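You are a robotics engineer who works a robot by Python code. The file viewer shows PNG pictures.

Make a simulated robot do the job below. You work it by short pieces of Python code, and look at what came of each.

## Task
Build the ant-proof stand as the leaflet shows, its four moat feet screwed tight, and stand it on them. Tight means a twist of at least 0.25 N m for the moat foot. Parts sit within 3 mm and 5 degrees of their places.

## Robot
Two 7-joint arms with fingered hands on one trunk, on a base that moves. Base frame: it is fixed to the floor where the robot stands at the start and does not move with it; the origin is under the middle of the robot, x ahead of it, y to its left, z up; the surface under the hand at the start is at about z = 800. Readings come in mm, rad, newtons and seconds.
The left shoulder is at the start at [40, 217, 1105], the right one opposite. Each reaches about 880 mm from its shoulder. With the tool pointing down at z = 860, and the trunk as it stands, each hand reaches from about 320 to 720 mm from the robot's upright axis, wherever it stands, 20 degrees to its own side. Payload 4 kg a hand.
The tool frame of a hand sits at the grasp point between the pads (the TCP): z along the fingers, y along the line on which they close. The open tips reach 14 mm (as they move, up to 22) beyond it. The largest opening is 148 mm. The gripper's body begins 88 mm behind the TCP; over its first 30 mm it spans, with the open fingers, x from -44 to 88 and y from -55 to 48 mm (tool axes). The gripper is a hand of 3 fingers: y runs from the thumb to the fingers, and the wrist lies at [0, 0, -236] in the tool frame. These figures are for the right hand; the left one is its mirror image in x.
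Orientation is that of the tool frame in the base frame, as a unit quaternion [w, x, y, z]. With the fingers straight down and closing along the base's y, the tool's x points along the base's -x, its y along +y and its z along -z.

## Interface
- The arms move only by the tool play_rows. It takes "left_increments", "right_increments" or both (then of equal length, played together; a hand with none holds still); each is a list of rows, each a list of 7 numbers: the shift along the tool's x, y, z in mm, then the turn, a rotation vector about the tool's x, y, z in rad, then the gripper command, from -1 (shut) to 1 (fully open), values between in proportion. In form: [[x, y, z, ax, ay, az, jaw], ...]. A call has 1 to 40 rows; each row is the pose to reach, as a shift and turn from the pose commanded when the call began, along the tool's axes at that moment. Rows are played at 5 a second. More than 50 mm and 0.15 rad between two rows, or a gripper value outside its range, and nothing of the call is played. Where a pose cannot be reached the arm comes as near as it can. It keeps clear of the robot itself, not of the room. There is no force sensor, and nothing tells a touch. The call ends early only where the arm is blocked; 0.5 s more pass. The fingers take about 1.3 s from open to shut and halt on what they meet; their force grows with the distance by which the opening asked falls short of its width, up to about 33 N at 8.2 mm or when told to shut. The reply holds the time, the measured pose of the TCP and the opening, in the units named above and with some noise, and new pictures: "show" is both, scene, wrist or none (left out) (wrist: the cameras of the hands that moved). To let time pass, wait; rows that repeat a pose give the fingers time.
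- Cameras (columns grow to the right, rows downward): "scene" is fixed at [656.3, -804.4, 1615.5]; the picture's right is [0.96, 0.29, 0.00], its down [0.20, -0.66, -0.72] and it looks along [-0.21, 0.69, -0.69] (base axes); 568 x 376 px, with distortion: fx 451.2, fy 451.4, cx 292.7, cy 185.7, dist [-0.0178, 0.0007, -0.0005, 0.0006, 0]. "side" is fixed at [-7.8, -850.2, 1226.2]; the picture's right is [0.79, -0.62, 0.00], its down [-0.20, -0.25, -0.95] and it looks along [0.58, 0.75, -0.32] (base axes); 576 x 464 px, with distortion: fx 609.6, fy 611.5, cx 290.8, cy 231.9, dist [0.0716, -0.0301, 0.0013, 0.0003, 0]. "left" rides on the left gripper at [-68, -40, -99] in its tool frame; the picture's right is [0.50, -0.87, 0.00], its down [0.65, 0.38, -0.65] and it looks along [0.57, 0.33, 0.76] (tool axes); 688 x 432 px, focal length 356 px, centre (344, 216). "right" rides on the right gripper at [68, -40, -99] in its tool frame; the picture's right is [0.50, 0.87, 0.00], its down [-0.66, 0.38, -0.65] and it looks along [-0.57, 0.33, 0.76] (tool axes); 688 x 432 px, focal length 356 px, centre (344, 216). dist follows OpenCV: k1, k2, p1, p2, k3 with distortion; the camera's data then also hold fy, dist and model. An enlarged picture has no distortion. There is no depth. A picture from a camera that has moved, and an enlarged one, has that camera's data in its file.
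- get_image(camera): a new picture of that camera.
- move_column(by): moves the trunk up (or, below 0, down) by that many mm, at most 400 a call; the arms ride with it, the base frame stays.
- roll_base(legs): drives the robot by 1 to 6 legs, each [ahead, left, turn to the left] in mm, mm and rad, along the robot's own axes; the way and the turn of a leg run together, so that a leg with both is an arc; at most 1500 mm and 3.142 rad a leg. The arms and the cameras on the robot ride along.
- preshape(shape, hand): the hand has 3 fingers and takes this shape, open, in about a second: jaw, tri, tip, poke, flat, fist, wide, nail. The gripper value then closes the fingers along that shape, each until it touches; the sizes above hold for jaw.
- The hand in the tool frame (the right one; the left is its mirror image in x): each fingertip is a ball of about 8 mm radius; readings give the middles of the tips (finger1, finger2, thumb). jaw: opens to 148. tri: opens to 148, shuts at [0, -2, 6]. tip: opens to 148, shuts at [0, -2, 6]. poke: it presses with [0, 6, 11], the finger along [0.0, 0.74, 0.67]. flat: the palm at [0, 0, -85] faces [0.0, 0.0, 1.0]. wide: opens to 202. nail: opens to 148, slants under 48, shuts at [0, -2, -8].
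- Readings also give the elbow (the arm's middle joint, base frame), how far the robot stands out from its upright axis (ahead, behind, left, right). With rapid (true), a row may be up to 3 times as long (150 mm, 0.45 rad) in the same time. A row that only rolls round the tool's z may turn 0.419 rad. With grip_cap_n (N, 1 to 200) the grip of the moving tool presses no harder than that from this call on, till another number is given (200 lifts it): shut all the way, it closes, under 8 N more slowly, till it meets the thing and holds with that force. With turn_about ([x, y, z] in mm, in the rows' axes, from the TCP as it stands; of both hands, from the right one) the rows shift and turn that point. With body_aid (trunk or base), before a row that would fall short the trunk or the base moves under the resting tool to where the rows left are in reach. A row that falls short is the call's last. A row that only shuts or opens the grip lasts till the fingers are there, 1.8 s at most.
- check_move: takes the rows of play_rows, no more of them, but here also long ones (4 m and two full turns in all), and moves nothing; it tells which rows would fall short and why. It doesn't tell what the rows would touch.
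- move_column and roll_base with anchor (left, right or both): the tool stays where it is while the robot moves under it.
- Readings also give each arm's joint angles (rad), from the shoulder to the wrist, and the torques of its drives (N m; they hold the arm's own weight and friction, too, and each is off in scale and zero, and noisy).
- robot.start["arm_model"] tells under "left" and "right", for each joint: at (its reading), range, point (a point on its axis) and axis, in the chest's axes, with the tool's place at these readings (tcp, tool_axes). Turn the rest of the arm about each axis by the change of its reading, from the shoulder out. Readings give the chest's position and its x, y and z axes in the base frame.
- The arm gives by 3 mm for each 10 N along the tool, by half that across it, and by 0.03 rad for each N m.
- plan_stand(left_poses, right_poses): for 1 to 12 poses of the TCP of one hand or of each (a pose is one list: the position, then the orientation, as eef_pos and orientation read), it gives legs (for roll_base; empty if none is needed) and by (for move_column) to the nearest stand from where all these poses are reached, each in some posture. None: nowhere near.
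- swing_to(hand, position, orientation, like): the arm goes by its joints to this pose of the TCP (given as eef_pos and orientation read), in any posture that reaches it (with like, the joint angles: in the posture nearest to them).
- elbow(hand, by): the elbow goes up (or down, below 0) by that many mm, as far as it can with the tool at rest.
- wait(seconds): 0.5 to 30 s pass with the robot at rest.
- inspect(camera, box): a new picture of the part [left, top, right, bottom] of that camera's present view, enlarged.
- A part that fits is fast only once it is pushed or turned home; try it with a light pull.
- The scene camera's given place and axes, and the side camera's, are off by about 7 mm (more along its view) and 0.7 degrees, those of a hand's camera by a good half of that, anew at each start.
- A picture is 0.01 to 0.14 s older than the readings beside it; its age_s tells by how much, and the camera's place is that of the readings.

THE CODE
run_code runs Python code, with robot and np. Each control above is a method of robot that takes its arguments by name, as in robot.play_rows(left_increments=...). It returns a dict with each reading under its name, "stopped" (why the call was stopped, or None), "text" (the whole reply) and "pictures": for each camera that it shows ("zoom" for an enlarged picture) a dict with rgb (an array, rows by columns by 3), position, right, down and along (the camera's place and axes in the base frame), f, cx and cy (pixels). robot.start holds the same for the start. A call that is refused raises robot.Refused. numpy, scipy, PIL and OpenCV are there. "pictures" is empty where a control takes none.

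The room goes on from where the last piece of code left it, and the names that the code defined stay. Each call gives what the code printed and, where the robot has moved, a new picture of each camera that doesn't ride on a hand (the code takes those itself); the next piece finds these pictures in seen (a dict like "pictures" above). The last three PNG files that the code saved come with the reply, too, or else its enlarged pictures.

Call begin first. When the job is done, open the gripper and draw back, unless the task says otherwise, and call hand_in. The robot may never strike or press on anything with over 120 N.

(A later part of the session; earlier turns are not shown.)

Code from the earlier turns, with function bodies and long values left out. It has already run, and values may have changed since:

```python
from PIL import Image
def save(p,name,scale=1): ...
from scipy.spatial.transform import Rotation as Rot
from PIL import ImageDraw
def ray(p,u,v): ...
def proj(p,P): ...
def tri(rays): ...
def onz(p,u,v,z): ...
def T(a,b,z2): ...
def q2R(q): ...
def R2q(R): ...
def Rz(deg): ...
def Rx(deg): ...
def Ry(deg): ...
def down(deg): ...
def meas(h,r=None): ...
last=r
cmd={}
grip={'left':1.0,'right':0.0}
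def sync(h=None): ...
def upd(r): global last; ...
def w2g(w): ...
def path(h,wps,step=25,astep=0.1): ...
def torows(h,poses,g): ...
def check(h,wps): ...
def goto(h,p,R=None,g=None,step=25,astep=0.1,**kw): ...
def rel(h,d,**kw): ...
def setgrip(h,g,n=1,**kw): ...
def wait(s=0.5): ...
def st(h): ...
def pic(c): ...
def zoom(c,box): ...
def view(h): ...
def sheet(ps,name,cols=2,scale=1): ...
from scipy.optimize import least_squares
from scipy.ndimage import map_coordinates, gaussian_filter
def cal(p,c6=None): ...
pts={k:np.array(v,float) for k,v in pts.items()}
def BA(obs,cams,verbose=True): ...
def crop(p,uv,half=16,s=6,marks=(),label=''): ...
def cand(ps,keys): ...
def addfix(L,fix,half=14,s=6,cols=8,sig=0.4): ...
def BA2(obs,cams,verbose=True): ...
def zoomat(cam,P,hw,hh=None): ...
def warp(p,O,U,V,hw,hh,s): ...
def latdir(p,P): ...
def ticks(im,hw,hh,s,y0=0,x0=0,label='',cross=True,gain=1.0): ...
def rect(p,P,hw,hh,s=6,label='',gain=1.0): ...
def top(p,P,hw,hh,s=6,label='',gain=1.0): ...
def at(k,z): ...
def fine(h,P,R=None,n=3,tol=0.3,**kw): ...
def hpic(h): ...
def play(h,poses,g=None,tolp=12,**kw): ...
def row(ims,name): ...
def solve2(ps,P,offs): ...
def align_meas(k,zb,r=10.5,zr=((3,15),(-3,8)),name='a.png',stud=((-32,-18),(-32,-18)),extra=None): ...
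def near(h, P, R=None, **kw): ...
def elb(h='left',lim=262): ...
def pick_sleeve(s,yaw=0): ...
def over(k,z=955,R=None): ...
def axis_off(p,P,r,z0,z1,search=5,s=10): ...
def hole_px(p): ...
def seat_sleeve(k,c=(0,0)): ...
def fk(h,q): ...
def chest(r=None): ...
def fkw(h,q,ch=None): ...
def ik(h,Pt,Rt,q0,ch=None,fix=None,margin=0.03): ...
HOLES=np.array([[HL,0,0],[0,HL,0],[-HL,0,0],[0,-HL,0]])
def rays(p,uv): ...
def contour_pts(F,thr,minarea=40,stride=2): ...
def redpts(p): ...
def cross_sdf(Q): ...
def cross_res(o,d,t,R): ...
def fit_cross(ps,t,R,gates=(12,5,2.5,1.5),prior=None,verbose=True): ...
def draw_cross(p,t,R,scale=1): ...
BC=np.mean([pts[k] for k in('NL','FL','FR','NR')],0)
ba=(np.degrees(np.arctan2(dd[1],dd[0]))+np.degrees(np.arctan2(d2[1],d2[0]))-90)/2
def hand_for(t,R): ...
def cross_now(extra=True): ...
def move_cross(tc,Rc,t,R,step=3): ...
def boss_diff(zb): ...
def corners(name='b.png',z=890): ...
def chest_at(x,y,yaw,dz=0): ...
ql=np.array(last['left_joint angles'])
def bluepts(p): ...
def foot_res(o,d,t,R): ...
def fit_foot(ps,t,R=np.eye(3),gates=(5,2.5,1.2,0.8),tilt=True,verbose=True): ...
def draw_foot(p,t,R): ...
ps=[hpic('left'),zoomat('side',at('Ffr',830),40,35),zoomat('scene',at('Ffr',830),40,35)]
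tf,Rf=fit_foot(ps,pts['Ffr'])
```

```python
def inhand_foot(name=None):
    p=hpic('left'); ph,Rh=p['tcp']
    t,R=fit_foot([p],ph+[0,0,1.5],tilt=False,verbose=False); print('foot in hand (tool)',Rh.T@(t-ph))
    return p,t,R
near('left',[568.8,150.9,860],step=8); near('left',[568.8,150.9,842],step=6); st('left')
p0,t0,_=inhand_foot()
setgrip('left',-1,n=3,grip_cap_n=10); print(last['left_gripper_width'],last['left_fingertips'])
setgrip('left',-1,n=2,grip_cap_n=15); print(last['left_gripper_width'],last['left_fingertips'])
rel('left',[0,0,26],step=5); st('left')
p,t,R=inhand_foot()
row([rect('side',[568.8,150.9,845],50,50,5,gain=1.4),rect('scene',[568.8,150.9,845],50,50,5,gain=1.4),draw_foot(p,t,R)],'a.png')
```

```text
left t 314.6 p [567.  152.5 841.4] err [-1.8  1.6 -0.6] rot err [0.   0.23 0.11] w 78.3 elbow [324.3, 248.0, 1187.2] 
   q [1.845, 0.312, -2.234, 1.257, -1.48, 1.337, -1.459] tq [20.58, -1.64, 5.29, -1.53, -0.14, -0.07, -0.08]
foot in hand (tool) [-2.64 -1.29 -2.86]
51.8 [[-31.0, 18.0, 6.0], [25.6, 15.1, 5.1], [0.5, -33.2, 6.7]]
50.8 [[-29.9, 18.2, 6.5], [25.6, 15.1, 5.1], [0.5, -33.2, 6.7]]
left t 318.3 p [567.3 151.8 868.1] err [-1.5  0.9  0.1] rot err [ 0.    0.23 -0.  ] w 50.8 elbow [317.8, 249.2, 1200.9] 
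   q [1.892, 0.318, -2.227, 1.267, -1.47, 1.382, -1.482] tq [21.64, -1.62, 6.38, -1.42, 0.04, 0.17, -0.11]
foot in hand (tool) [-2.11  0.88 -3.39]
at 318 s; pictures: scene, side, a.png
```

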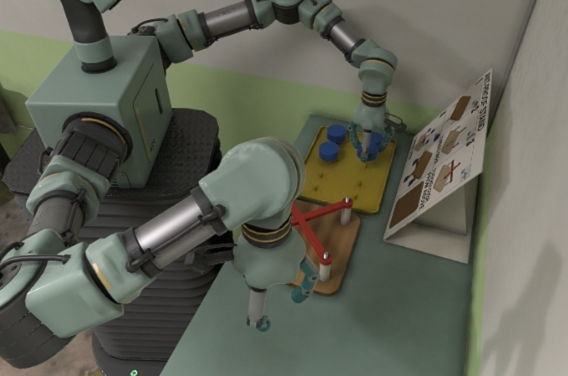

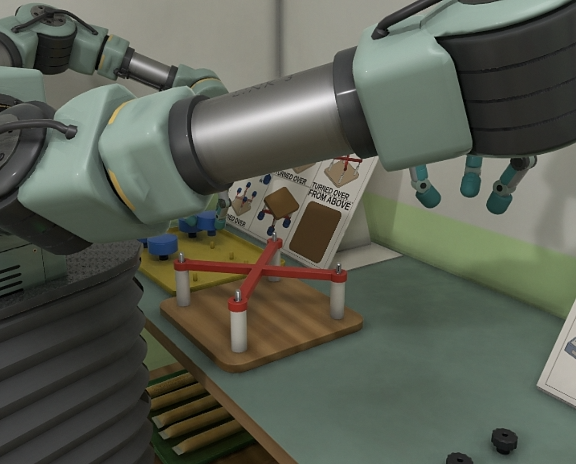

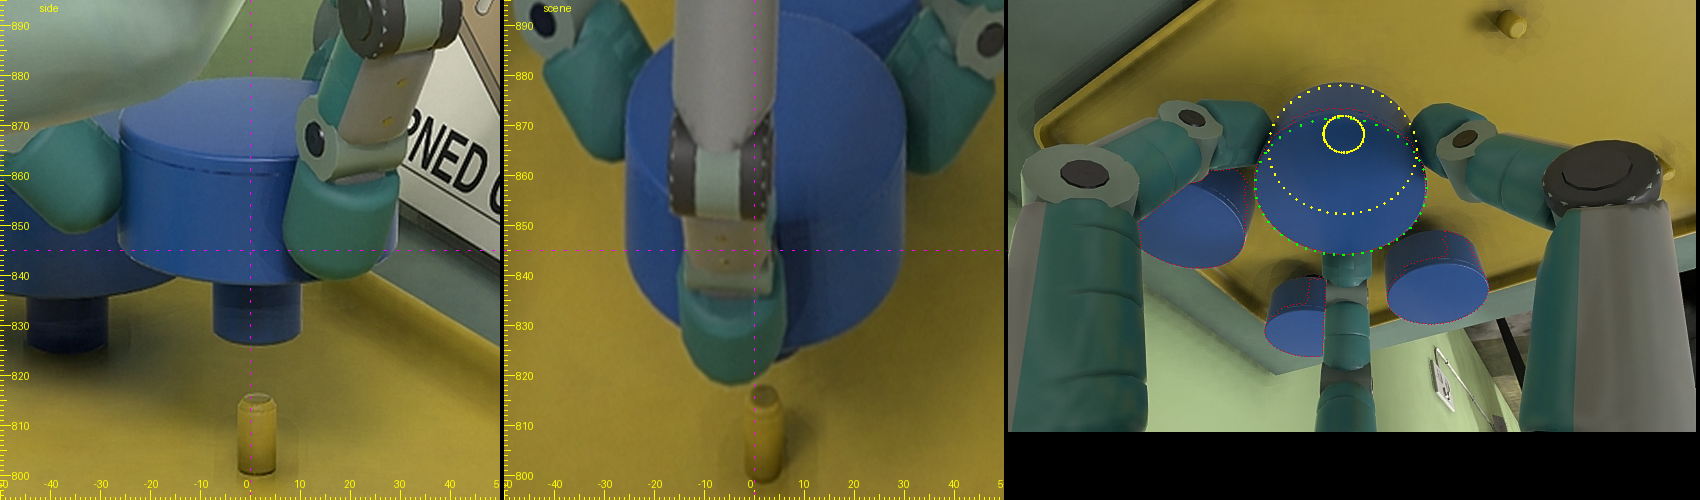

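```python
yawL=0.0   # unwrapped yaw of the left hand, degrees
def q7(h='left'): return last[h+'_joint angles'][6]
def spin(axis_xy,off,yaw1,z0,z1,dstep=20,**kw):
    # turn about the upright line through axis_xy; off = that line's place in the tool's x,y
    global yawL
    n=max(1,int(np.ceil(abs(yaw1-yawL)/dstep))); poses=[]
    for i in range(1,n+1):
        R=down(yawL+(yaw1-yawL)*i/n); p=np.r_[axis_xy[:2],z0+(z1-z0)*i/n]-R@np.r_[off[:2],0]
        poses.append((p,R))
    r=play('left',poses,**kw); yawL=yaw1; return r
off=np.array([-2.4,0.4])
goto('left',[568,150,975]); goto('left',at('FL',975)-down(0)@np.r_[off,0]); st('left')
spin(pts['FL'],off,yawL+np.degrees(2.6-q7()),975,975); st('left'); print(yawL)
near('left',at('FL',946)-down(yawL)@np.r_[off,0],step=8); rel('left',[0,0,-4],step=2); st('left')
p,t,R=inhand_foot(); print(t-pts['FL'])
row([rect('side',at('FL',915),40,45,6,gain=1.4),rect('scene',at('FL',915),40,45,6,gain=1.4),draw_foot(p,t,R)],'a.png')
```

```text
left t 322.4 p [553.1 -72.4 975.6] err [-5.19  1.75  0.6 ] rot err [0.   0.23 0.11] w 50.8 elbow [337.4, 110.2, 1266.5] 
   q [2.068, -0.072, -2.075, 1.201, -1.353, 1.566, -1.246] tq [18.41, 2.06, 5.51, -1.48, -0.09, -0.08, -0.06]
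left t 325.9 p [559.8 -71.8 975. ] err [-2.46  0.09  0.  ] rot err [ 0.06  0.51 -0.37] w 50.1 elbow [335.3, 84.8, 1282.0] 
   q [2.122, -0.126, -2.218, 1.166, -1.168, 1.485, 2.532] tq [19.87, 2.57, 3.84, -2.99, -0.07, -0.05, -0.05]
220.3595680073146
left t 328.7 p [562.6 -71.4 941. ] err [ 0.34  0.49 -1.  ] rot err [ 0.06  0.51 -0.37] w 50.1 elbow [345.4, 89.7, 1260.9] 
   q [2.068, -0.131, -2.232, 1.18, -1.183, 1.417, 2.578] tq [18.58, 1.6, 4.47, -3.66, -0.15, -0.09, -0.07]
foot in hand (tool) [-2.45  1.09 -4.95]
[ 0.78 -0.06 48.12]
at 329 s; pictures: scene, side, a.png
```

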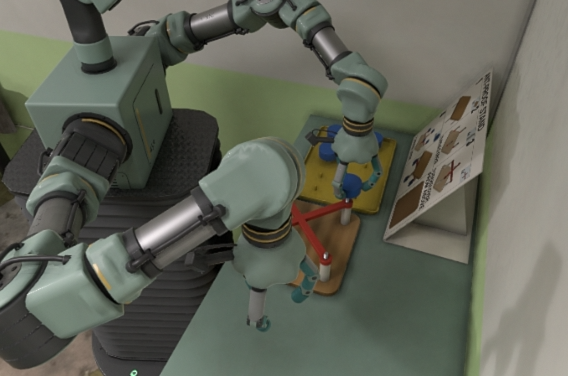

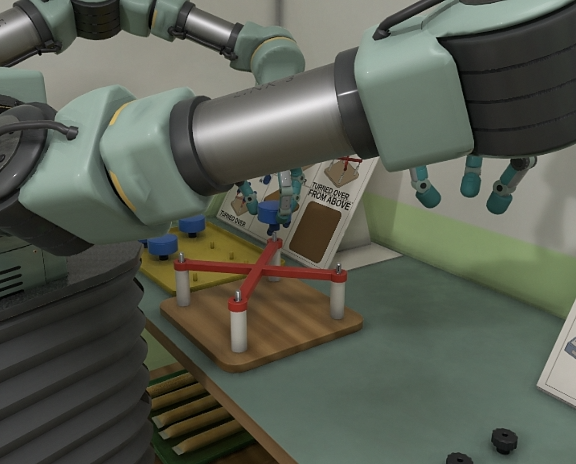

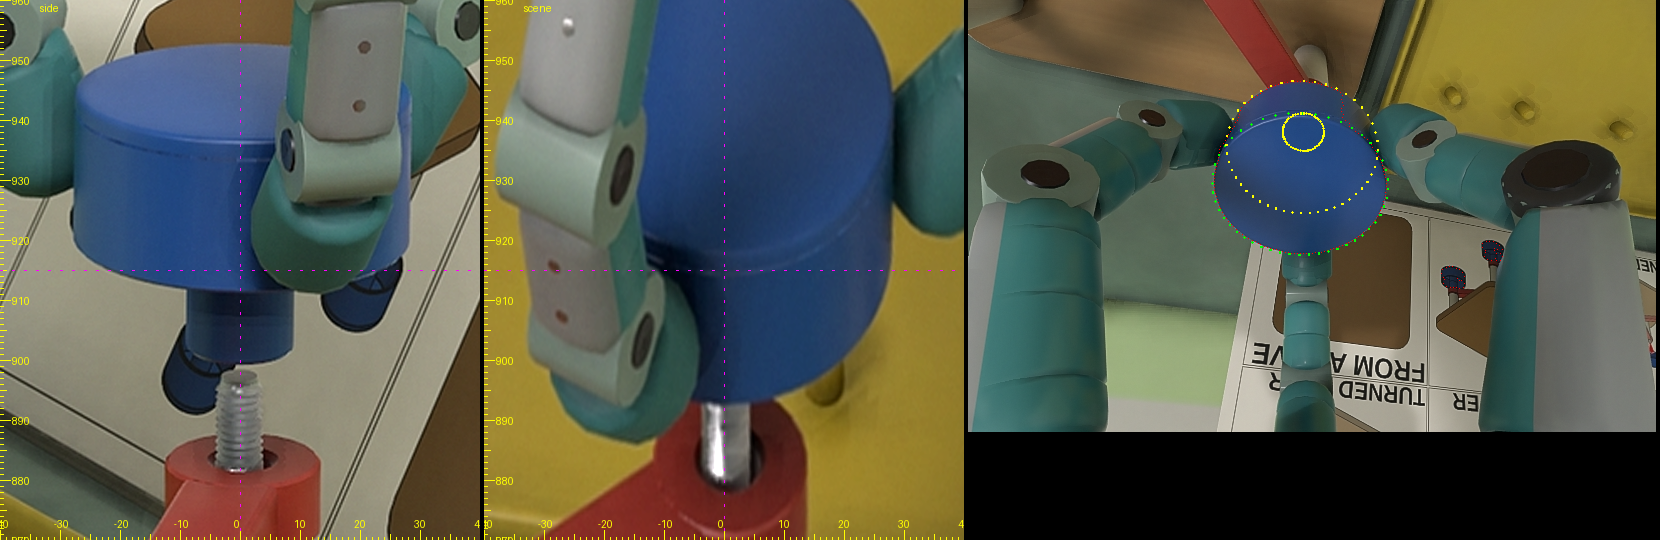

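```python
ims=[]
def hubview(k,label=''):
    return rect('side',at(k,900),22,28,7,gain=1.5,label=label)
for dz in(-5,-2,-2,-2):
    rel('left',[0,0,dz],step=1); wait(0.5); p_=meas('left')[0]
    tq=np.mean([wait(0.5)['left_joint torques'] for i in range(2)],0)
    print(cmd['left'][0],p_,tq,last['left_fingertips']); ims.append(hubview('FL','%.1f'%p_[2]))
row(ims,'a.png')
```

```text
[562.26 -71.89 937.  ] [561.6 -72.2 936.2] [19.49  1.26  4.23 -2.45 -0.1   0.08 -0.12] [[-31.4, 17.1, 5.8], [26.2, 15.1, 7.0], [0.5, -33.2, 6.7]]
[562.26 -71.89 935.  ] [561.8 -71.5 934.6] [19.52  0.84  4.34 -2.95 -0.01  0.12 -0.09] [[-31.4, 17.1, 5.8], [25.8, 14.8, 7.3], [0.5, -33.2, 6.7]]
[562.26 -71.89 933.  ] [563.1 -71.3 932.4] [19.3   1.69  4.11 -2.33 -0.18  0.14 -0.09] [[-31.4, 17.1, 5.8], [25.8, 14.8, 7.3], [0.5, -33.2, 6.7]]
[562.26 -71.89 931.  ] [562.7 -72.1 931.1] [19.    1.48  4.39 -2.61  0.05  0.16 -0.04] [[-31.4, 17.1, 5.8], [25.8, 14.8, 7.3], [0.5, -33.2, 6.7]]
at 338 s; pictures: scene, side, a.png
```

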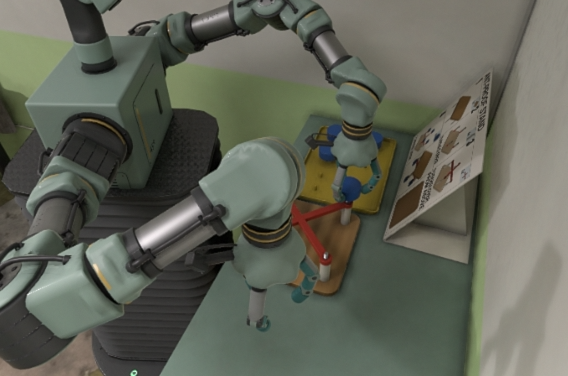

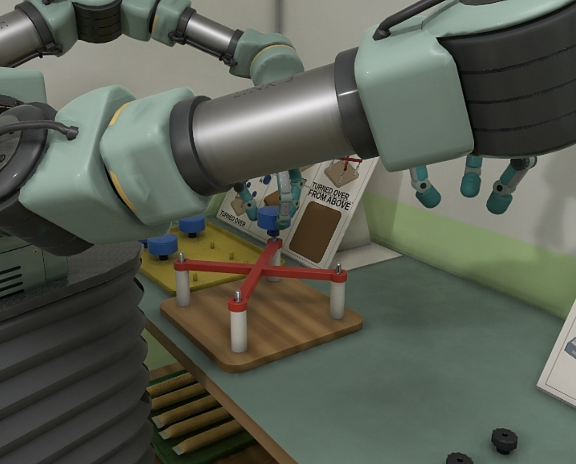

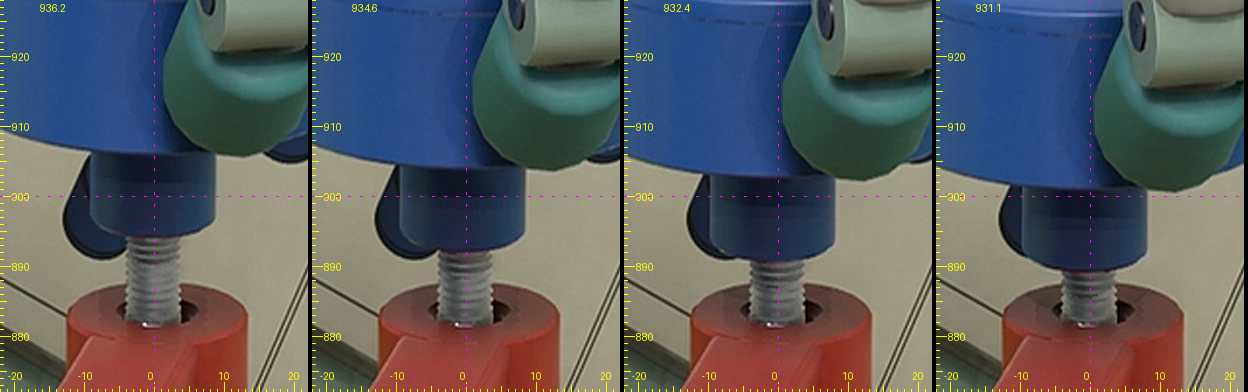

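```python
ims=[]
for dz in(-1.5,-1.5,-1.5):
    rel('left',[0,0,dz],step=1); wait(0.5); p_=meas('left')[0]
    tq=np.mean([wait(0.5)['left_joint torques'] for i in range(2)],0)
    print(cmd['left'][0],p_,tq,last['left_fingertips']); ims.append(hubview('FL','%.1f'%p_[2]))
row(ims,'a.png')
```

```text
[562.26 -71.89 929.5 ] [563.1 -72.2 930.2] [19.95  1.52  4.28 -2.46 -0.08  0.1  -0.03] [[-30.7, 17.6, 5.0], [25.8, 14.8, 7.3], [0.5, -33.2, 6.7]]
[562.26 -71.89 928.  ] [562.5 -71.8 928.5] [19.76  0.6   5.   -2.58  0.27  0.16  0.01] [[-29.7, 16.8, 4.8], [25.8, 14.8, 7.3], [0.5, -33.2, 6.7]]
[562.26 -71.89 926.5 ] [562.5 -71.8 928.1] [18.21  0.49  4.29 -1.42  0.48  0.25 -0.1 ] [[-29.7, 16.8, 4.8], [25.8, 14.8, 7.3], [0.5, -33.2, 6.7]]
at 344 s; pictures: scene, side, a.png
```

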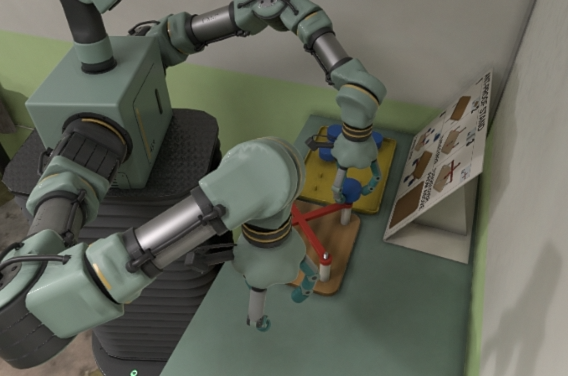

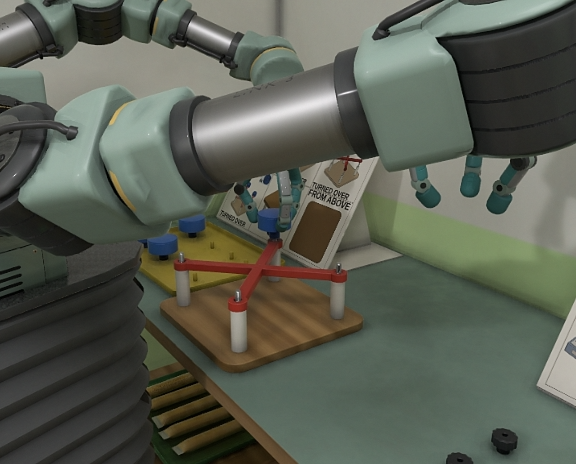

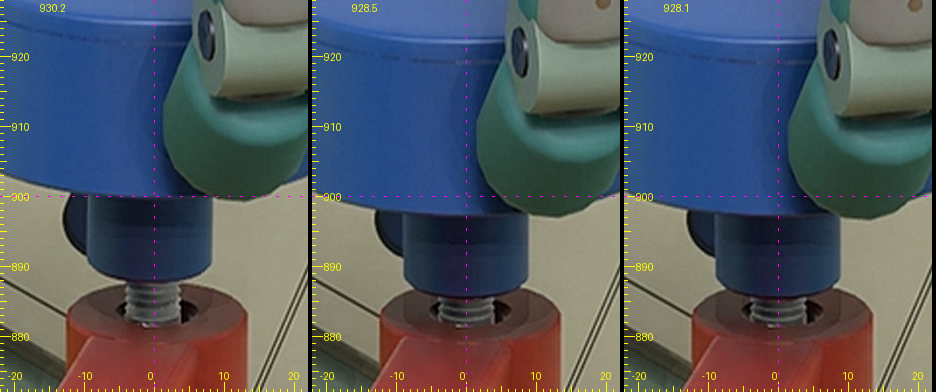

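```python
off=np.array([-2.45,0.8])
ax=cmd['left'][0]+cmd['left'][1]@np.r_[off,0]; z=cmd['left'][0][2]; print(ax)
ims=[]
def tq7(n=3): return np.mean([wait(0.5)['left_joint torques'] for i in range(n)],0)
for i in range(4):
    spin(ax,off,yawL-76,z,z-0.26,dstep=10); z-=0.26
    tq=tq7(); p_,R_=meas('left')
    print(round(yawL),q7(),'err',p_-cmd['left'][0],np.degrees(Rot.from_matrix(R_@cmd['left'][1].T).as_rotvec()),tq,last['left_fingertips']); ims.append(hubview('FL','%.1f'%p_[2]))
    if tq[6]<-0.6: break
row(ims,'a.png')
```

```text
[560.91 -74.09 926.5 ]
144 1.311 err [-0.97 -0.23  0.26] [-0.04  0.25 -0.25] [17.76  0.62  4.28 -1.23  0.03  0.25 -0.07] [[-31.0, 17.2, 5.6], [25.8, 14.8, 7.3], [0.5, -33.2, 6.7]]
68 0.005 err [-0.95 -0.74  0.42] [-0.03  0.25 -0.22] [18.43  0.28  4.57 -1.77 -0.4  -0.72 -0.04] [[-31.1, 18.3, 4.5], [25.3, 16.2, 5.3], [0.3, -32.0, 4.9]]
-8 -1.3 err [-1.38 -0.14  0.48] [-0.1   0.24 -0.16] [17.72 -0.33  5.09 -1.16  0.28 -0.33 -0.09] [[-30.9, 17.9, 4.7], [25.9, 15.0, 4.8], [0.3, -32.0, 4.9]]
-84 -2.635 err [0.06 0.44 0.44] [-0.09  0.08 -0.2 ] [19.35 -0.45  5.59 -1.37  0.27  0.05 -0.08] [[-30.9, 17.9, 4.7], [25.8, 15.4, 4.8], [0.3, -32.0, 4.9]]
at 359 s; pictures: scene, side, a.png
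```

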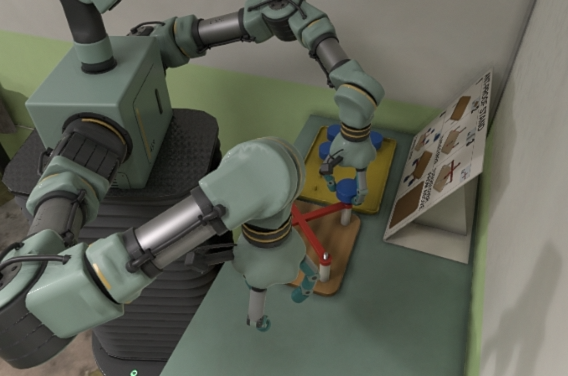

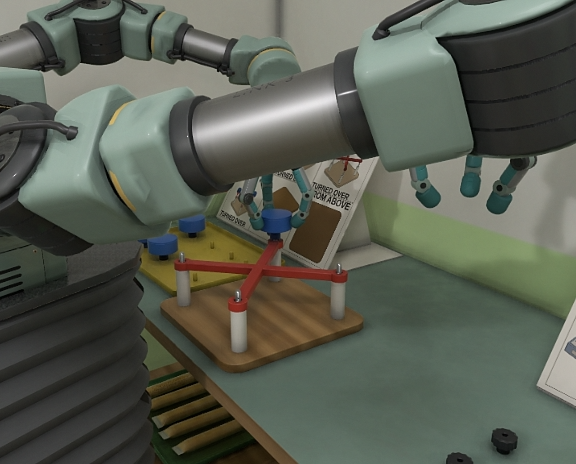

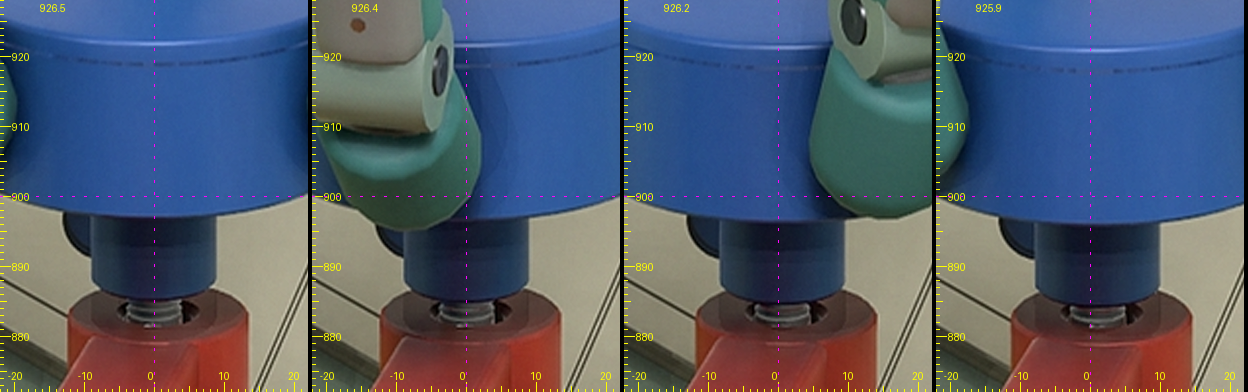

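```python
def foot_here(t0):
    p=hpic('left'); t,R=fit_foot([p],t0,tilt=False,verbose=False); return t
def hubz(k,P=None):
    # height of the hub's lower front edge in the side view
    P=at(k,900) if P is None else np.r_[P[:2],900]
    p=zoomat('side',P,22,28); 
    im=warp(p,np.r_[P[:2],886],latdir(p,P),np.array([0,0,1.]),2.5,10,10).astype(float)
    F=(im[...,2]-im[...,0]*1.25).mean(1); F=gaussian_filter(F,1)
    zs_=896-(np.arange(len(F))+.5)/10; j=np.argmax(F<3)
    return zs_[j],rect(p,P,22,28,7,gain=1.5,label='%.1f'%zs_[j])
def regrip(ftop,cap=12,q_start=2.7):
    # ftop: rough place of the foot's top face
    global ax,z,off
    a=cmd['left'][0]+cmd['left'][1]@np.r_[off,0]; z0=cmd['left'][0][2]
    setgrip('left',w2g(72),n=2)
    spin(a,np.zeros(2),yawL+np.degrees(q_start-q7()),z0,z0,dstep=22); wait(0.5)
    t=foot_here(meas('left')[0]+[0,0,4]); e=t-meas('left')[0]; e[2]-=4.0
    if np.linalg.norm(e)>0.7: rel('left',np.clip(e,-4,4)*0.9)
    t=foot_here(t); ph,Rh=meas('left'); o=Rh.T@(t-ph)
    setgrip('left',-1,n=3,grip_cap_n=cap)
    off=o[:2].copy(); ax=cmd['left'][0]+cmd['left'][1]@np.r_[off,0]; z=cmd['left'][0][2]
    print('regrip: foot',t,'off',o,'w',last['left_gripper_width'],'q7',q7())
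    return t
def turn(deg,dstep=12,n=2,feed=1.3):
    global z
    spin(ax,off,yawL-deg,z,z-feed*deg/360,dstep=dstep); z-=feed*deg/360
    tq=tq7(n); p_,R_=meas('left'); lag=np.degrees(Rot.from_matrix(R_@cmd['left'][1].T).as_rotvec())[2]
    print('  turn',deg,'q7',q7(),'err',p_-cmd['left'][0],'lag %.2f'%lag,'tq7 %.2f'%tq[6],'tq',tq[:6])
    return tq[6]
ims=[]
for s_ in range(2):
    t=regrip(None)
    for i in range(3):
        T7=turn(103)
        if T7<-0.35: break
    h,im=hubz('FL',t); ims.append(im); print('hub edge',h)
    if T7<-0.35: break
row(ims+[hpic('left')],'a.png')
```

```text
Traceback (most recent call last):
  File "code57", line 33, in <module>
    t=regrip(None)
  File "code57", line 17, in regrip
    spin(a,np.zeros(2),yawL+np.degrees(q_start-q7()),z0,z0,dstep=22); wait(0.5)
    ~~~~^^^^^^^^^^^^^^^^^^^^^^^^^^^^^^^^^^^^^^^^^^^^^^^^^^^^^^^^^^^^
  File "code53", line 11, in spin
    r=play('left',poses,**kw); yawL=yaw1; return r
  File "code20", line 10, in play
    r=upd(robot.play_rows(**{h+'_increments':torows(h,ch,grip[h])},show='none',**kw))
          ~~~~~~~~~~~~~~~^^^^^^^^^^^^^^^^^^^^^^^^^^^^^^^^^^^^^^^^^^^^^^^^^^^^^^^^^^^
Refused: row 1 steps farther than a row can; nothing moved
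at 360 s; pictures: scene, side
```

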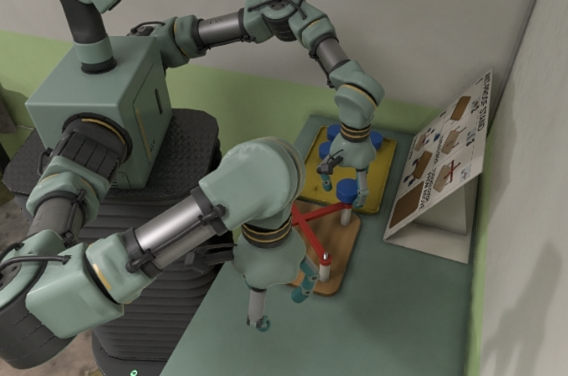

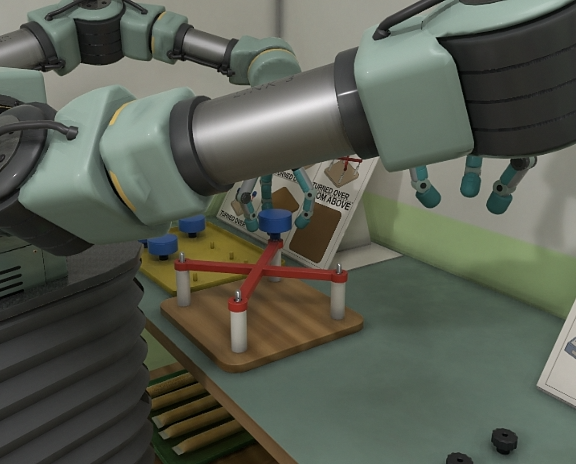

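```python
def regrip(cap=12,q_start=2.7):
    global ax,z,off
    a=cmd['left'][0]+cmd['left'][1]@np.r_[off,0]; z0=cmd['left'][0][2]
    if grip['left']<-0.5: setgrip('left',w2g(72),n=2)
    goto('left',a); off=np.zeros(2)
    spin(a,off,yawL+np.degrees(q_start-q7()),z0,z0,dstep=20); wait(0.5)
    t=foot_here(meas('left')[0]+[0,0,4]); e=t-meas('left')[0]; e[2]-=4.0
    if np.linalg.norm(e)>0.7: rel('left',np.clip(e,-4,4)*0.9)
    t=foot_here(t); ph,Rh=meas('left'); o=Rh.T@(t-ph)
    setgrip('left',-1,n=3,grip_cap_n=cap)
    off=o[:2].copy(); ax=cmd['left'][0]+cmd['left'][1]@np.r_[off,0]; z=cmd['left'][0][2]
    print('regrip: foot',t,'off',o,'w',last['left_gripper_width'],'q7',q7())
    return t
ims=[]
for s_ in range(2):
    t=regrip()
    for i in range(3):
        T7=turn(103)
        if T7<-0.35: break
    h,im=hubz('FL',t); ims.append(im); print('hub edge',h)
    if T7<-0.35: break
row(ims+[hpic('left')],'a.png')
```

```text
regrip: foot [558.12 -73.92 934.53] off [ 1.56 -0.97 -5.34] w 50.4 q7 2.663
  turn 103 q7 0.902 err [ 0.42 -1.51 -0.39] lag -0.60 tq7 -0.16 tq [18.73  0.76  4.64 -1.53  0.34  0.5 ]
  turn 103 q7 -0.894 err [-1.91 -1.99 -0.12] lag -0.16 tq7 -0.01 tq [20.9   1.91  5.01 -2.87 -0.59 -0.15]
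  turn 103 q7 -2.691 err [-0.24  1.48  0.06] lag -0.18 tq7 -0.06 tq [20.07 -0.12  5.56 -1.44  0.22 -0.03]
hub edge 884.95
regrip: foot [559.45 -71.85 931.72] off [-2.69  0.07 -0.5 ] w 50.7 q7 2.644
  turn 103 q7 0.883 err [ 1.22  1.57 -0.07] lag -0.32 tq7 -0.06 tq [19.38  0.37  5.81 -1.1   0.58  0.29]
  turn 103 q7 -0.885 err [ 0.56  0.47 -0.9 ] lag -0.16 tq7 -0.14 tq [18.84  1.45  4.62 -1.16 -0.06  0.52]
  turn 103 q7 -2.693 err [-2.09 -3.13 -0.03] lag -0.23 tq7 -0.12 tq [20.02  1.73  4.49 -2.14 -1.04 -0.37]
hub edge 881.95
at 397 s; pictures: scene, side, a.png
```

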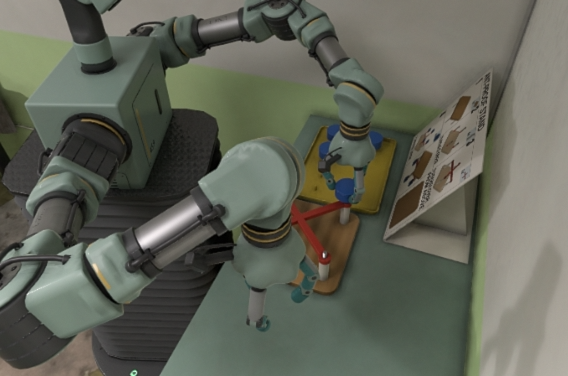

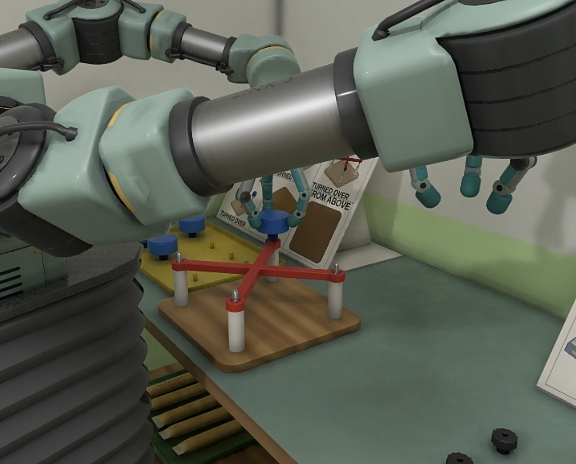

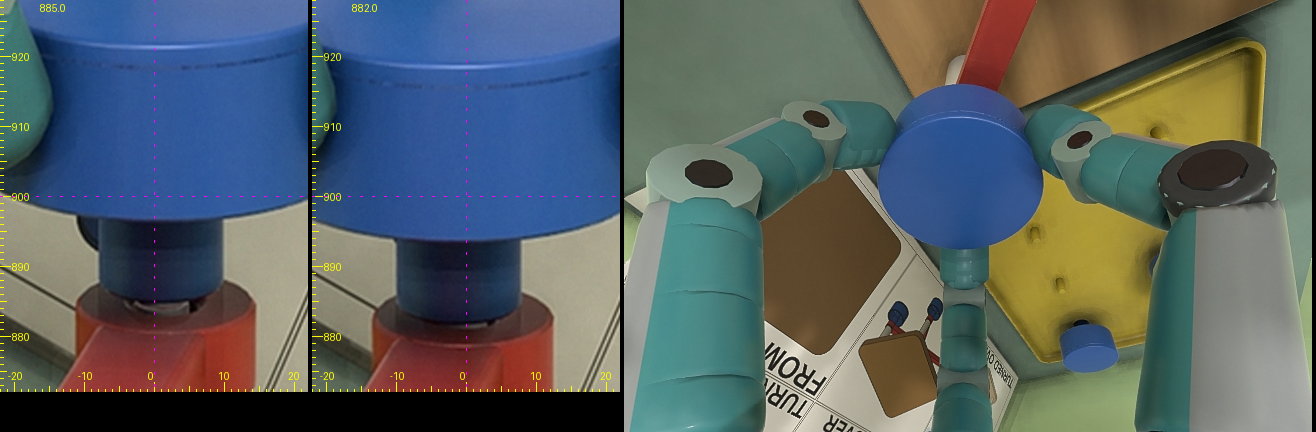

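```python
def circle_fit(p,t,r=27.9,free_z=False,iters=(5,2,1),show=False):
    # fit the outline of the cup (top rim + side) by colour edges, height held
    q=cal(p); im=gaussian_filter(np.asarray(p['rgb']).astype(float),(.6,.6,0)); t=np.array(t,float)
    v=(t-q['position'])[:2]; a0=np.arctan2(v[1],v[0])
    A=np.r_[a0+np.radians(np.linspace(-100,100,70)),a0+np.pi+np.radians(np.linspace(-50,50,30))]; Z=np.r_[np.full(70,-0.4),np.full(30,-23.9)]
    N=np.stack([np.cos(A),np.sin(A),0*A],1)
    for w in iters:
        ds=np.arange(-w,w+.01,0.1); P=t+np.c_[0*A,0*A,Z][:,None]+N[:,None]*(r+ds)[None,:,None]
        uv=proj(q,P.reshape(-1,3))-0.5
        V=np.stack([map_coordinates(im[...,c],uv.T[::-1],order=1,mode='nearest') for c in range(3)],1).reshape(len(A),len(ds),3)
        C=V/(V.sum(2,keepdims=True)+15); B=C[...,2]-0.5*(C[...,0]+C[...,1])
        g=-np.gradient(gaussian_filter(B,(0,2)),axis=1); j=g.argmax(1); d=ds[j]; s=g.max(1); ok=(s>0.25*np.median(s))&(j>0)&(j<len(ds)-1)
        tz=(t-q['position']); tz=tz[:2]/-tz[2]
        M=np.c_[N[:,:2],np.ones(len(A))]
        x=least_squares(lambda x:np.r_[(M@x-d)[ok],x[2]*1.0],np.zeros(3),loss='cauchy',f_scale=0.25).x
        t[:2]+=x[:2]
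    e=(M@x-d)[ok]
    return t,x[2],float(np.mean(np.abs(e)<0.4))
def gapview(P):
    P=np.r_[P[:2],888]; return rect('side',P,18,14,10,gain=1.7)
def regrip(ztop,cap=12,q_start=2.7):
    global ax,z,off
    a=cmd['left'][0]+cmd['left'][1]@np.r_[off,0]; z0=cmd['left'][0][2]
    if grip['left']<-0.5: setgrip('left',w2g(72),n=2)
    goto('left',a); off=np.zeros(2)
    spin(a,off,yawL+np.degrees(q_start-q7()),z0,z0,dstep=20); wait(0.5)
    t=np.r_[meas('left')[0][:2],ztop]
    for i in range(3):
        t,dr,fr=circle_fit(hpic('left'),t); ph,Rh=meas('left'); e=t-ph; e[2]-=2.5
        if np.linalg.norm(e[:2])<0.8 and abs(e[2])<1.5 or i==2: break
        rel('left',np.clip(e,-4,4)*0.75)
    o=Rh.T@(t-ph)
    setgrip('left',-1,n=3,grip_cap_n=cap)
    t2,_,_=circle_fit(hpic('left'),t); ph,Rh=meas('left'); o2=Rh.T@(t2-ph)
    off=o2[:2].copy(); ax=cmd['left'][0]+cmd['left'][1]@np.r_[off,0]; z=cmd['left'][0][2]
    print('regrip: foot',t,'dr %.2f in %.2f'%(dr,fr),'off',o,o2,'w',last['left_gripper_width'],last['left_fingertips'],'q7',q7())
    return t2
ZSEAT=883.4+42.3
setgrip('left',w2g(72),n=2); wait(0.5)
print(circle_fit(hpic('left'),np.r_[meas('left')[0][:2],ZSEAT+1.4]))
t=regrip(ZSEAT+1.4,cap=15)
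ims=[gapview(t)]
for i in range(3):
    T7=turn(60,feed=1.5); ims.append(gapview(t))
    if T7<-0.25: break
row(ims,'a.png')
```

```text
(array([558.14, -72.33, 927.1 ]), np.float64(0.3996310350877746), 1.0)
regrip: foot [559.33 -70.19 927.1 ] dr 0.53 in 1.00 off [ 0.93 -1.32 -1.7 ] [ 0.8  -1.18 -1.9 ] w 50.2 [[-29.2, 17.1, 5.4], [27.7, 16.6, 4.9], [-0.3, -33.8, 6.0]] q7 2.653
  turn 60 q7 1.639 err [-0.35 -0.44 -1.03] lag 0.07 tq7 -0.03 tq [20.18  1.35  4.88 -1.74 -0.01  0.35]
  turn 60 q7 0.604 err [-0.26 -1.05 -1.08] lag -0.04 tq7 -0.06 tq [21.21  1.76  4.83 -2.68 -0.58 -0.13]
  turn 60 q7 -0.45 err [-0.69 -1.72 -0.33] lag 0.10 tq7 0.01 tq [22.25  1.61  5.71 -3.05 -0.34 -0.21]
at 416 s; pictures: scene, side, a.png
```

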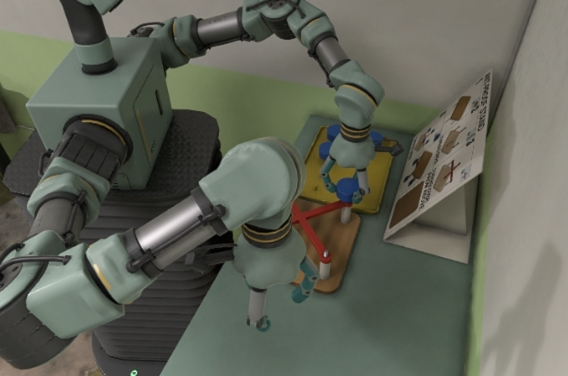

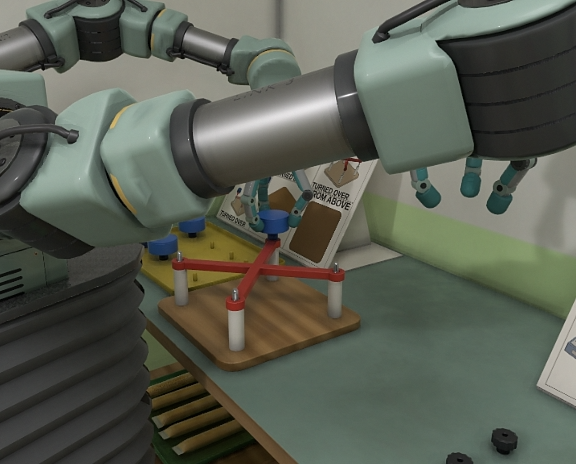

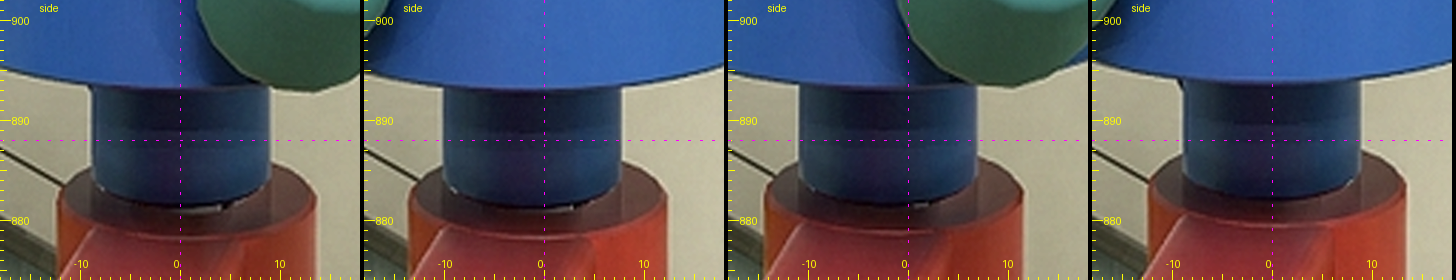

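```python
rel('left',[0,0,-1.5]); z=cmd['left'][0][2]
ims=[]
for i in range(8):
    T7=turn(15,dstep=5,feed=1.5)
    if i%2: ims.append(gapview(t))
    if T7<-0.22: break
ims.append(gapview(t)); row(ims,'a.png')
```

```text
turn 15 q7 -0.716 err [-1.06 -1.32  0.73] lag -0.03 tq7 -0.08 tq [20.48  0.96  4.86 -2.06 -0.41 -0.27]
  turn 15 q7 -0.977 err [-1.42 -1.03  0.8 ] lag -0.15 tq7 -0.12 tq [20.09  1.46  4.88 -2.84 -0.77 -0.61]
  turn 15 q7 -1.243 err [ 0.25 -0.24 -0.34] lag -0.06 tq7 -0.16 tq [19.8   1.4   4.39 -2.52 -0.7  -0.55]
  turn 15 q7 -1.501 err [-0.11  0.32 -0.28] lag -0.04 tq7 -0.10 tq [19.73  0.08  5.02 -2.34 -0.23 -0.38]
  turn 15 q7 -1.763 err [0.4  0.14 0.28] lag 0.02 tq7 -0.11 tq [20.19  0.31  5.09 -2.49 -0.22 -0.43]
  turn 15 q7 -2.025 err [0.41 0.8  0.35] lag 0.10 tq7 -0.07 tq [19.41  0.41  5.54 -1.89 -0.12 -0.39]
  turn 15 q7 -2.283 err [0.81 1.28 0.41] lag 0.17 tq7 -0.10 tq [19.59  0.16  5.51 -1.79 -0.2  -0.33]
  turn 15 q7 -2.55 err [ 2.5   1.94 -0.13] lag -0.29 tq7 -0.09 tq [19.45 -0.42  6.12 -1.62  0.13 -0.48]
at 433 s; pictures: scene, side, a.png
```

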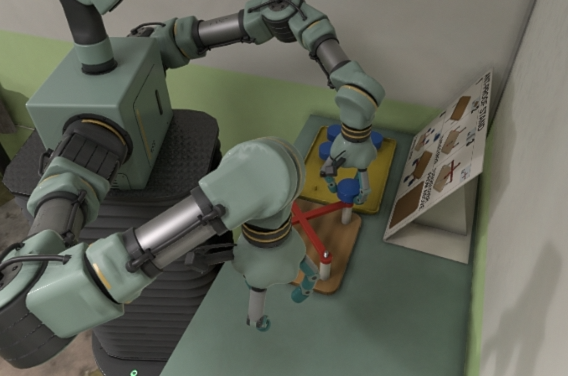

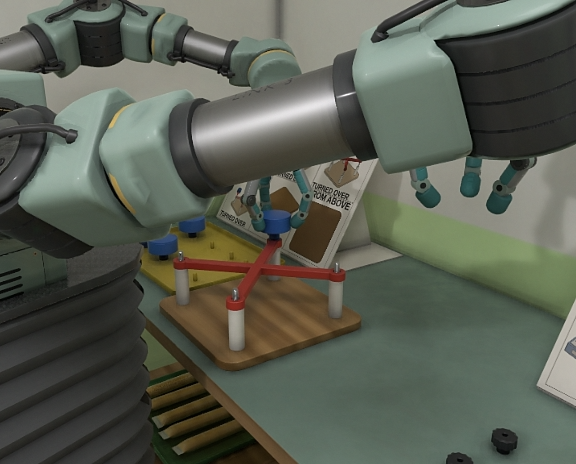

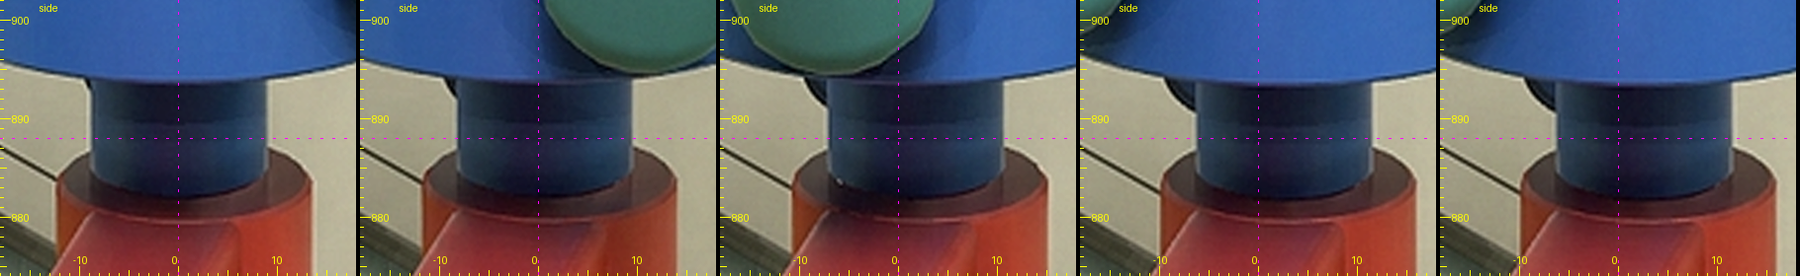

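```python
setgrip('left',w2g(72),n=2)
def board_pose(ps=None,name=None):
    global BC,ba
    ps=ps or [zoomat('side',np.r_[BC[:2],880],135,55),zoomat('scene',np.r_[BC[:2],870],150,140)]
    data=[rays(p,redpts(p)) for p in ps]; x=np.zeros(3+len(ps))
    def pose(x): return np.r_[BC[:2]+x[:2],883.4],Rz(ba+x[2]/2)
    for g in (12,6,3,1.5,1):
        sel=[np.abs(cross_res(o,d,*pose(x))-x[3+i])<g for i,(o,d) in enumerate(data)]
        w=[min(1,np.sqrt(300/max(m.sum(),1))) for m in sel]
        f=lambda x: np.concatenate([w[i]*(cross_res(o,d[m],*pose(x))-x[3+i]) for i,((o,d),m) in enumerate(zip(data,sel))]+[x[3:]*5])
        x=least_squares(f,x,loss='soft_l1',f_scale=g/5).x
    t,R=pose(x); BC=np.r_[t[:2],897.8]; ba=ba+x[2]/2
    for k,h in zip(('FL','NL','NR','FR'),HOLES): pts[k]=BC+R@h
    print('board',BC[:2],'yaw',ba-45,'n',[int(m.sum()) for m in sel],{k:pts[k][:2].round(1).tolist() for k in('FL','NL','NR','FR')})
    if name: row([draw_cross(p,t,R) for p in ps],name)
board_pose(name='b.png')
def press_pose():
    R=Rz(ba-45)@Rx(35)@down(59.5); P=np.r_[BC[:2],0]+Rz(ba-45)@[0,-104,0]; P[2]=832.3
    return P,R
P,Rp=press_pose(); dz_=Rp[:,2]
print(P,check('right',[(P-120*dz_,Rp),(P,Rp)]))
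goto('right',[500,-450,1000],down(57),g=-0.9); goto('right',P-120*dz_,Rp); st('right')
near('right',P-40*dz_,step=12); near('right',P+[0,0,8],step=6); st('right')
row([hpic('right'),zoomat('side',P,90,70),zoomat('scene',P,90,70)],'a.png')
```

```text
board [ 472.55 -149.26] yaw -3.749117991017478 n [678, 368] {'FL': [563.0, -69.9], 'NL': [393.2, -58.8], 'NR': [382.1, -228.6], 'FR': [551.9, -239.7]}
[ 465.75 -253.04  832.3 ] every row is in reach
right fingertips at the last pose, as now bent (base frame): [[435.0, -262.0, 818.0], [469.0, -220.0, 849.0], [496.0, -266.0, 818.0]]
right t 439.1 p [ 461.8 -322.6  930.6] err [ 0.55 -0.88  0.  ] rot err [ 0.16 -0.08 -0.01] w 7.1 elbow [277.8, -677.4, 1120.6] 
   q [1.998, 1.477, -1.955, 2.248, -1.541, 1.223, 1.203] tq [6.66, -7.34, 8.63, -0.48, 0.08, -0.47, 0.28]
right t 443.5 p [ 465.7 -253.   841.3] err [-0.05  0.04  1.  ] rot err [ 0.16 -0.08 -0.01] w 7.1 elbow [352.2, -633.8, 1127.0] 
   q [1.782, 1.236, -2.11, 2.26, -1.751, 0.78, 1.576] tq [8.55, -3.96, 8.27, 1.24, -0.13, -0.44, 0.25]
at 443 s; pictures: scene, side, b.png, a.png
```

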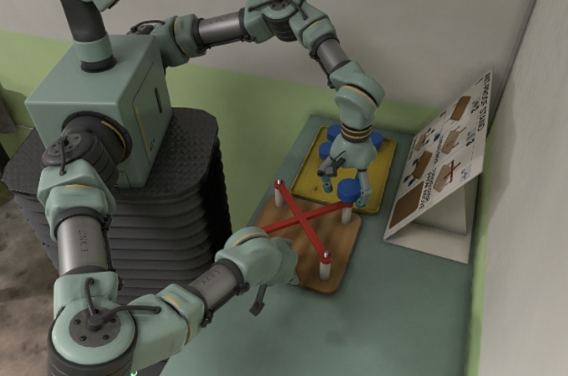

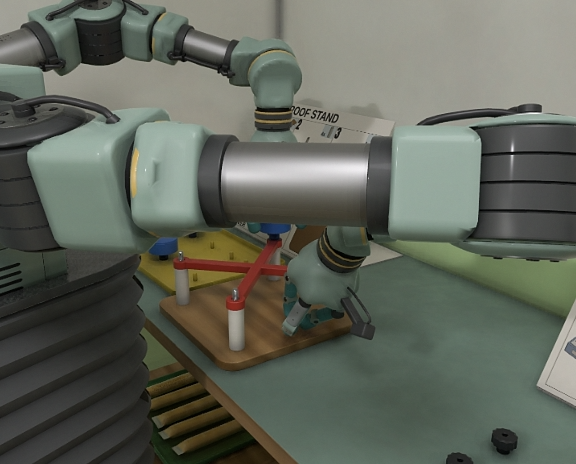

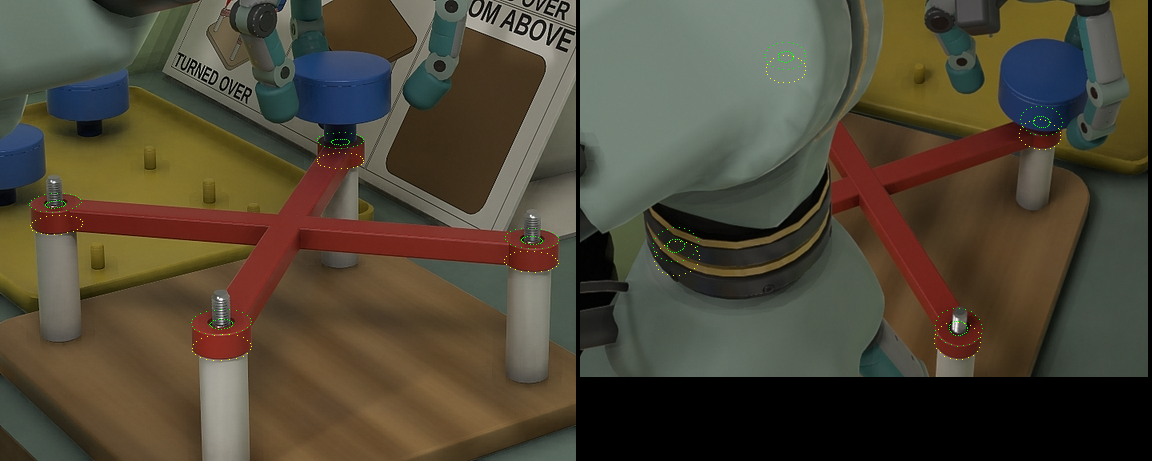

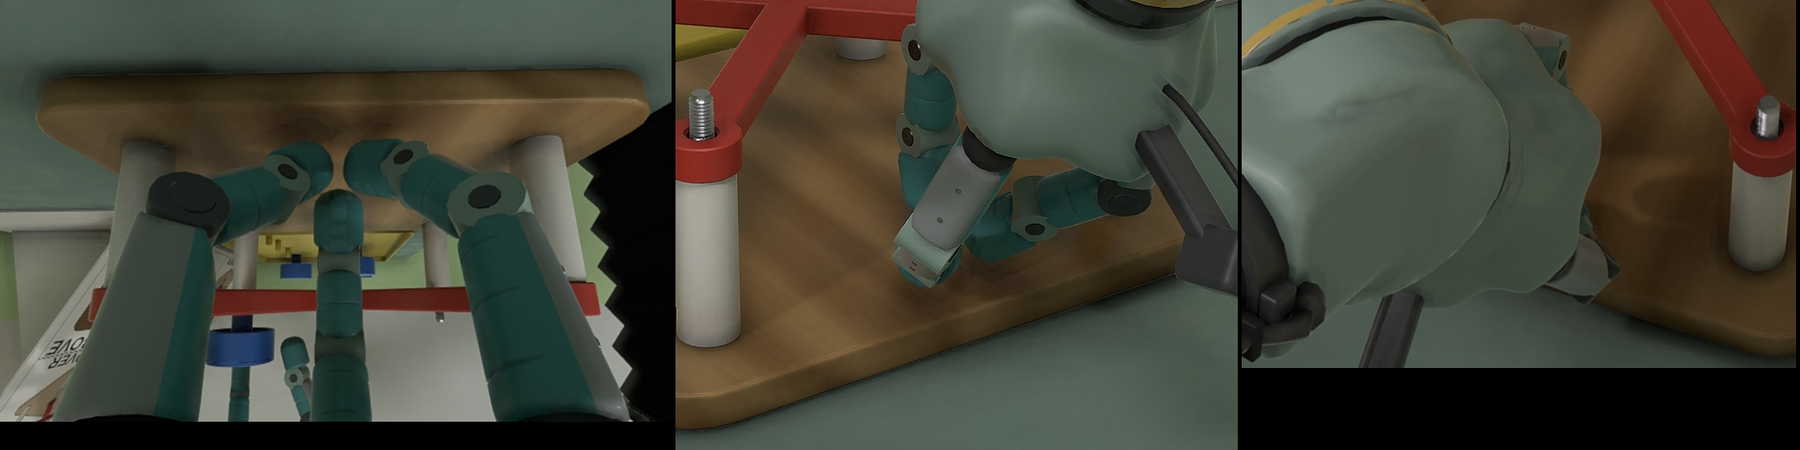

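```python
def jac(h,q):
    p,R,_=fkw(h,q); J=np.zeros((6,7))
    for i in range(7):
        d=np.array(q,float); d[i]+=1e-4; p2,R2,_=fkw(h,d)
        J[:3,i]=(p2-p)/1e-4/1000; J[3:,i]=Rot.from_matrix(R2@R.T).as_rotvec()/1e-4
    return J
def tqm(h,n=4): return np.mean([wait(0.5)[h+'_joint torques'] for i in range(n)],0)
TW=np.array([.5,.5,.4,.3,.08,.08,.05])
def force(h,tq0,n=3):
    # force that the hand puts on its surroundings (N, base axes)
    d=tqm(h,n)-tq0; J=jac(h,last[h+'_joint angles'])
    return np.linalg.lstsq(J[:3].T/TW[:,None],d/TW,rcond=None)[0]
rel('right',[0,0,-3],step=1.5); tq0R=tqm('right')
for i in range(8):
    rel('right',[0,0,-2],step=1); F=force('right',tq0R); print(cmd['right'][0][2],meas('right')[0],F,last['right_fingertips'])
    if F[2]<-10 or meas('right')[0][2]-cmd['right'][0][2]>5: break
row([hpic('right'),zoomat('side',P,60,40)],'a.png')
```

```text
835.3 [ 466.3 -252.1  835.4] [-0.12 -0.7   0.74] [[10.0, 4.7, 6.5], [-10.2, 6.6, 5.7], [-0.4, -10.9, 5.8]]
833.3 [ 466.3 -252.8  834. ] [-0.38 -0.54  0.61] [[10.0, 4.7, 6.5], [-10.2, 6.6, 5.7], [-0.4, -10.9, 5.8]]
831.3 [ 466.5 -252.8  831.9] [-0.25 -0.75 -0.41] [[10.0, 4.7, 6.5], [-10.2, 6.6, 5.7], [-0.4, -10.9, 5.8]]
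829.3 [ 465.9 -253.   832. ] [-0.06 -0.53 -2.29] [[10.0, 4.7, 6.5], [-10.2, 6.6, 5.7], [-0.4, -10.9, 5.8]]
827.3 [ 466.  -252.9  831.5] [-1.01  0.57 -7.17] [[10.0, 4.7, 6.5], [-10.2, 6.6, 5.7], [-0.2, -10.6, 6.7]]
825.3 [ 467.1 -252.9  832.4] [  0.8    1.49 -11.51] [[10.5, 5.7, 5.9], [-10.2, 6.6, 5.7], [-0.3, -11.0, 6.2]]
at 460 s; pictures: scene, side, a.png
```

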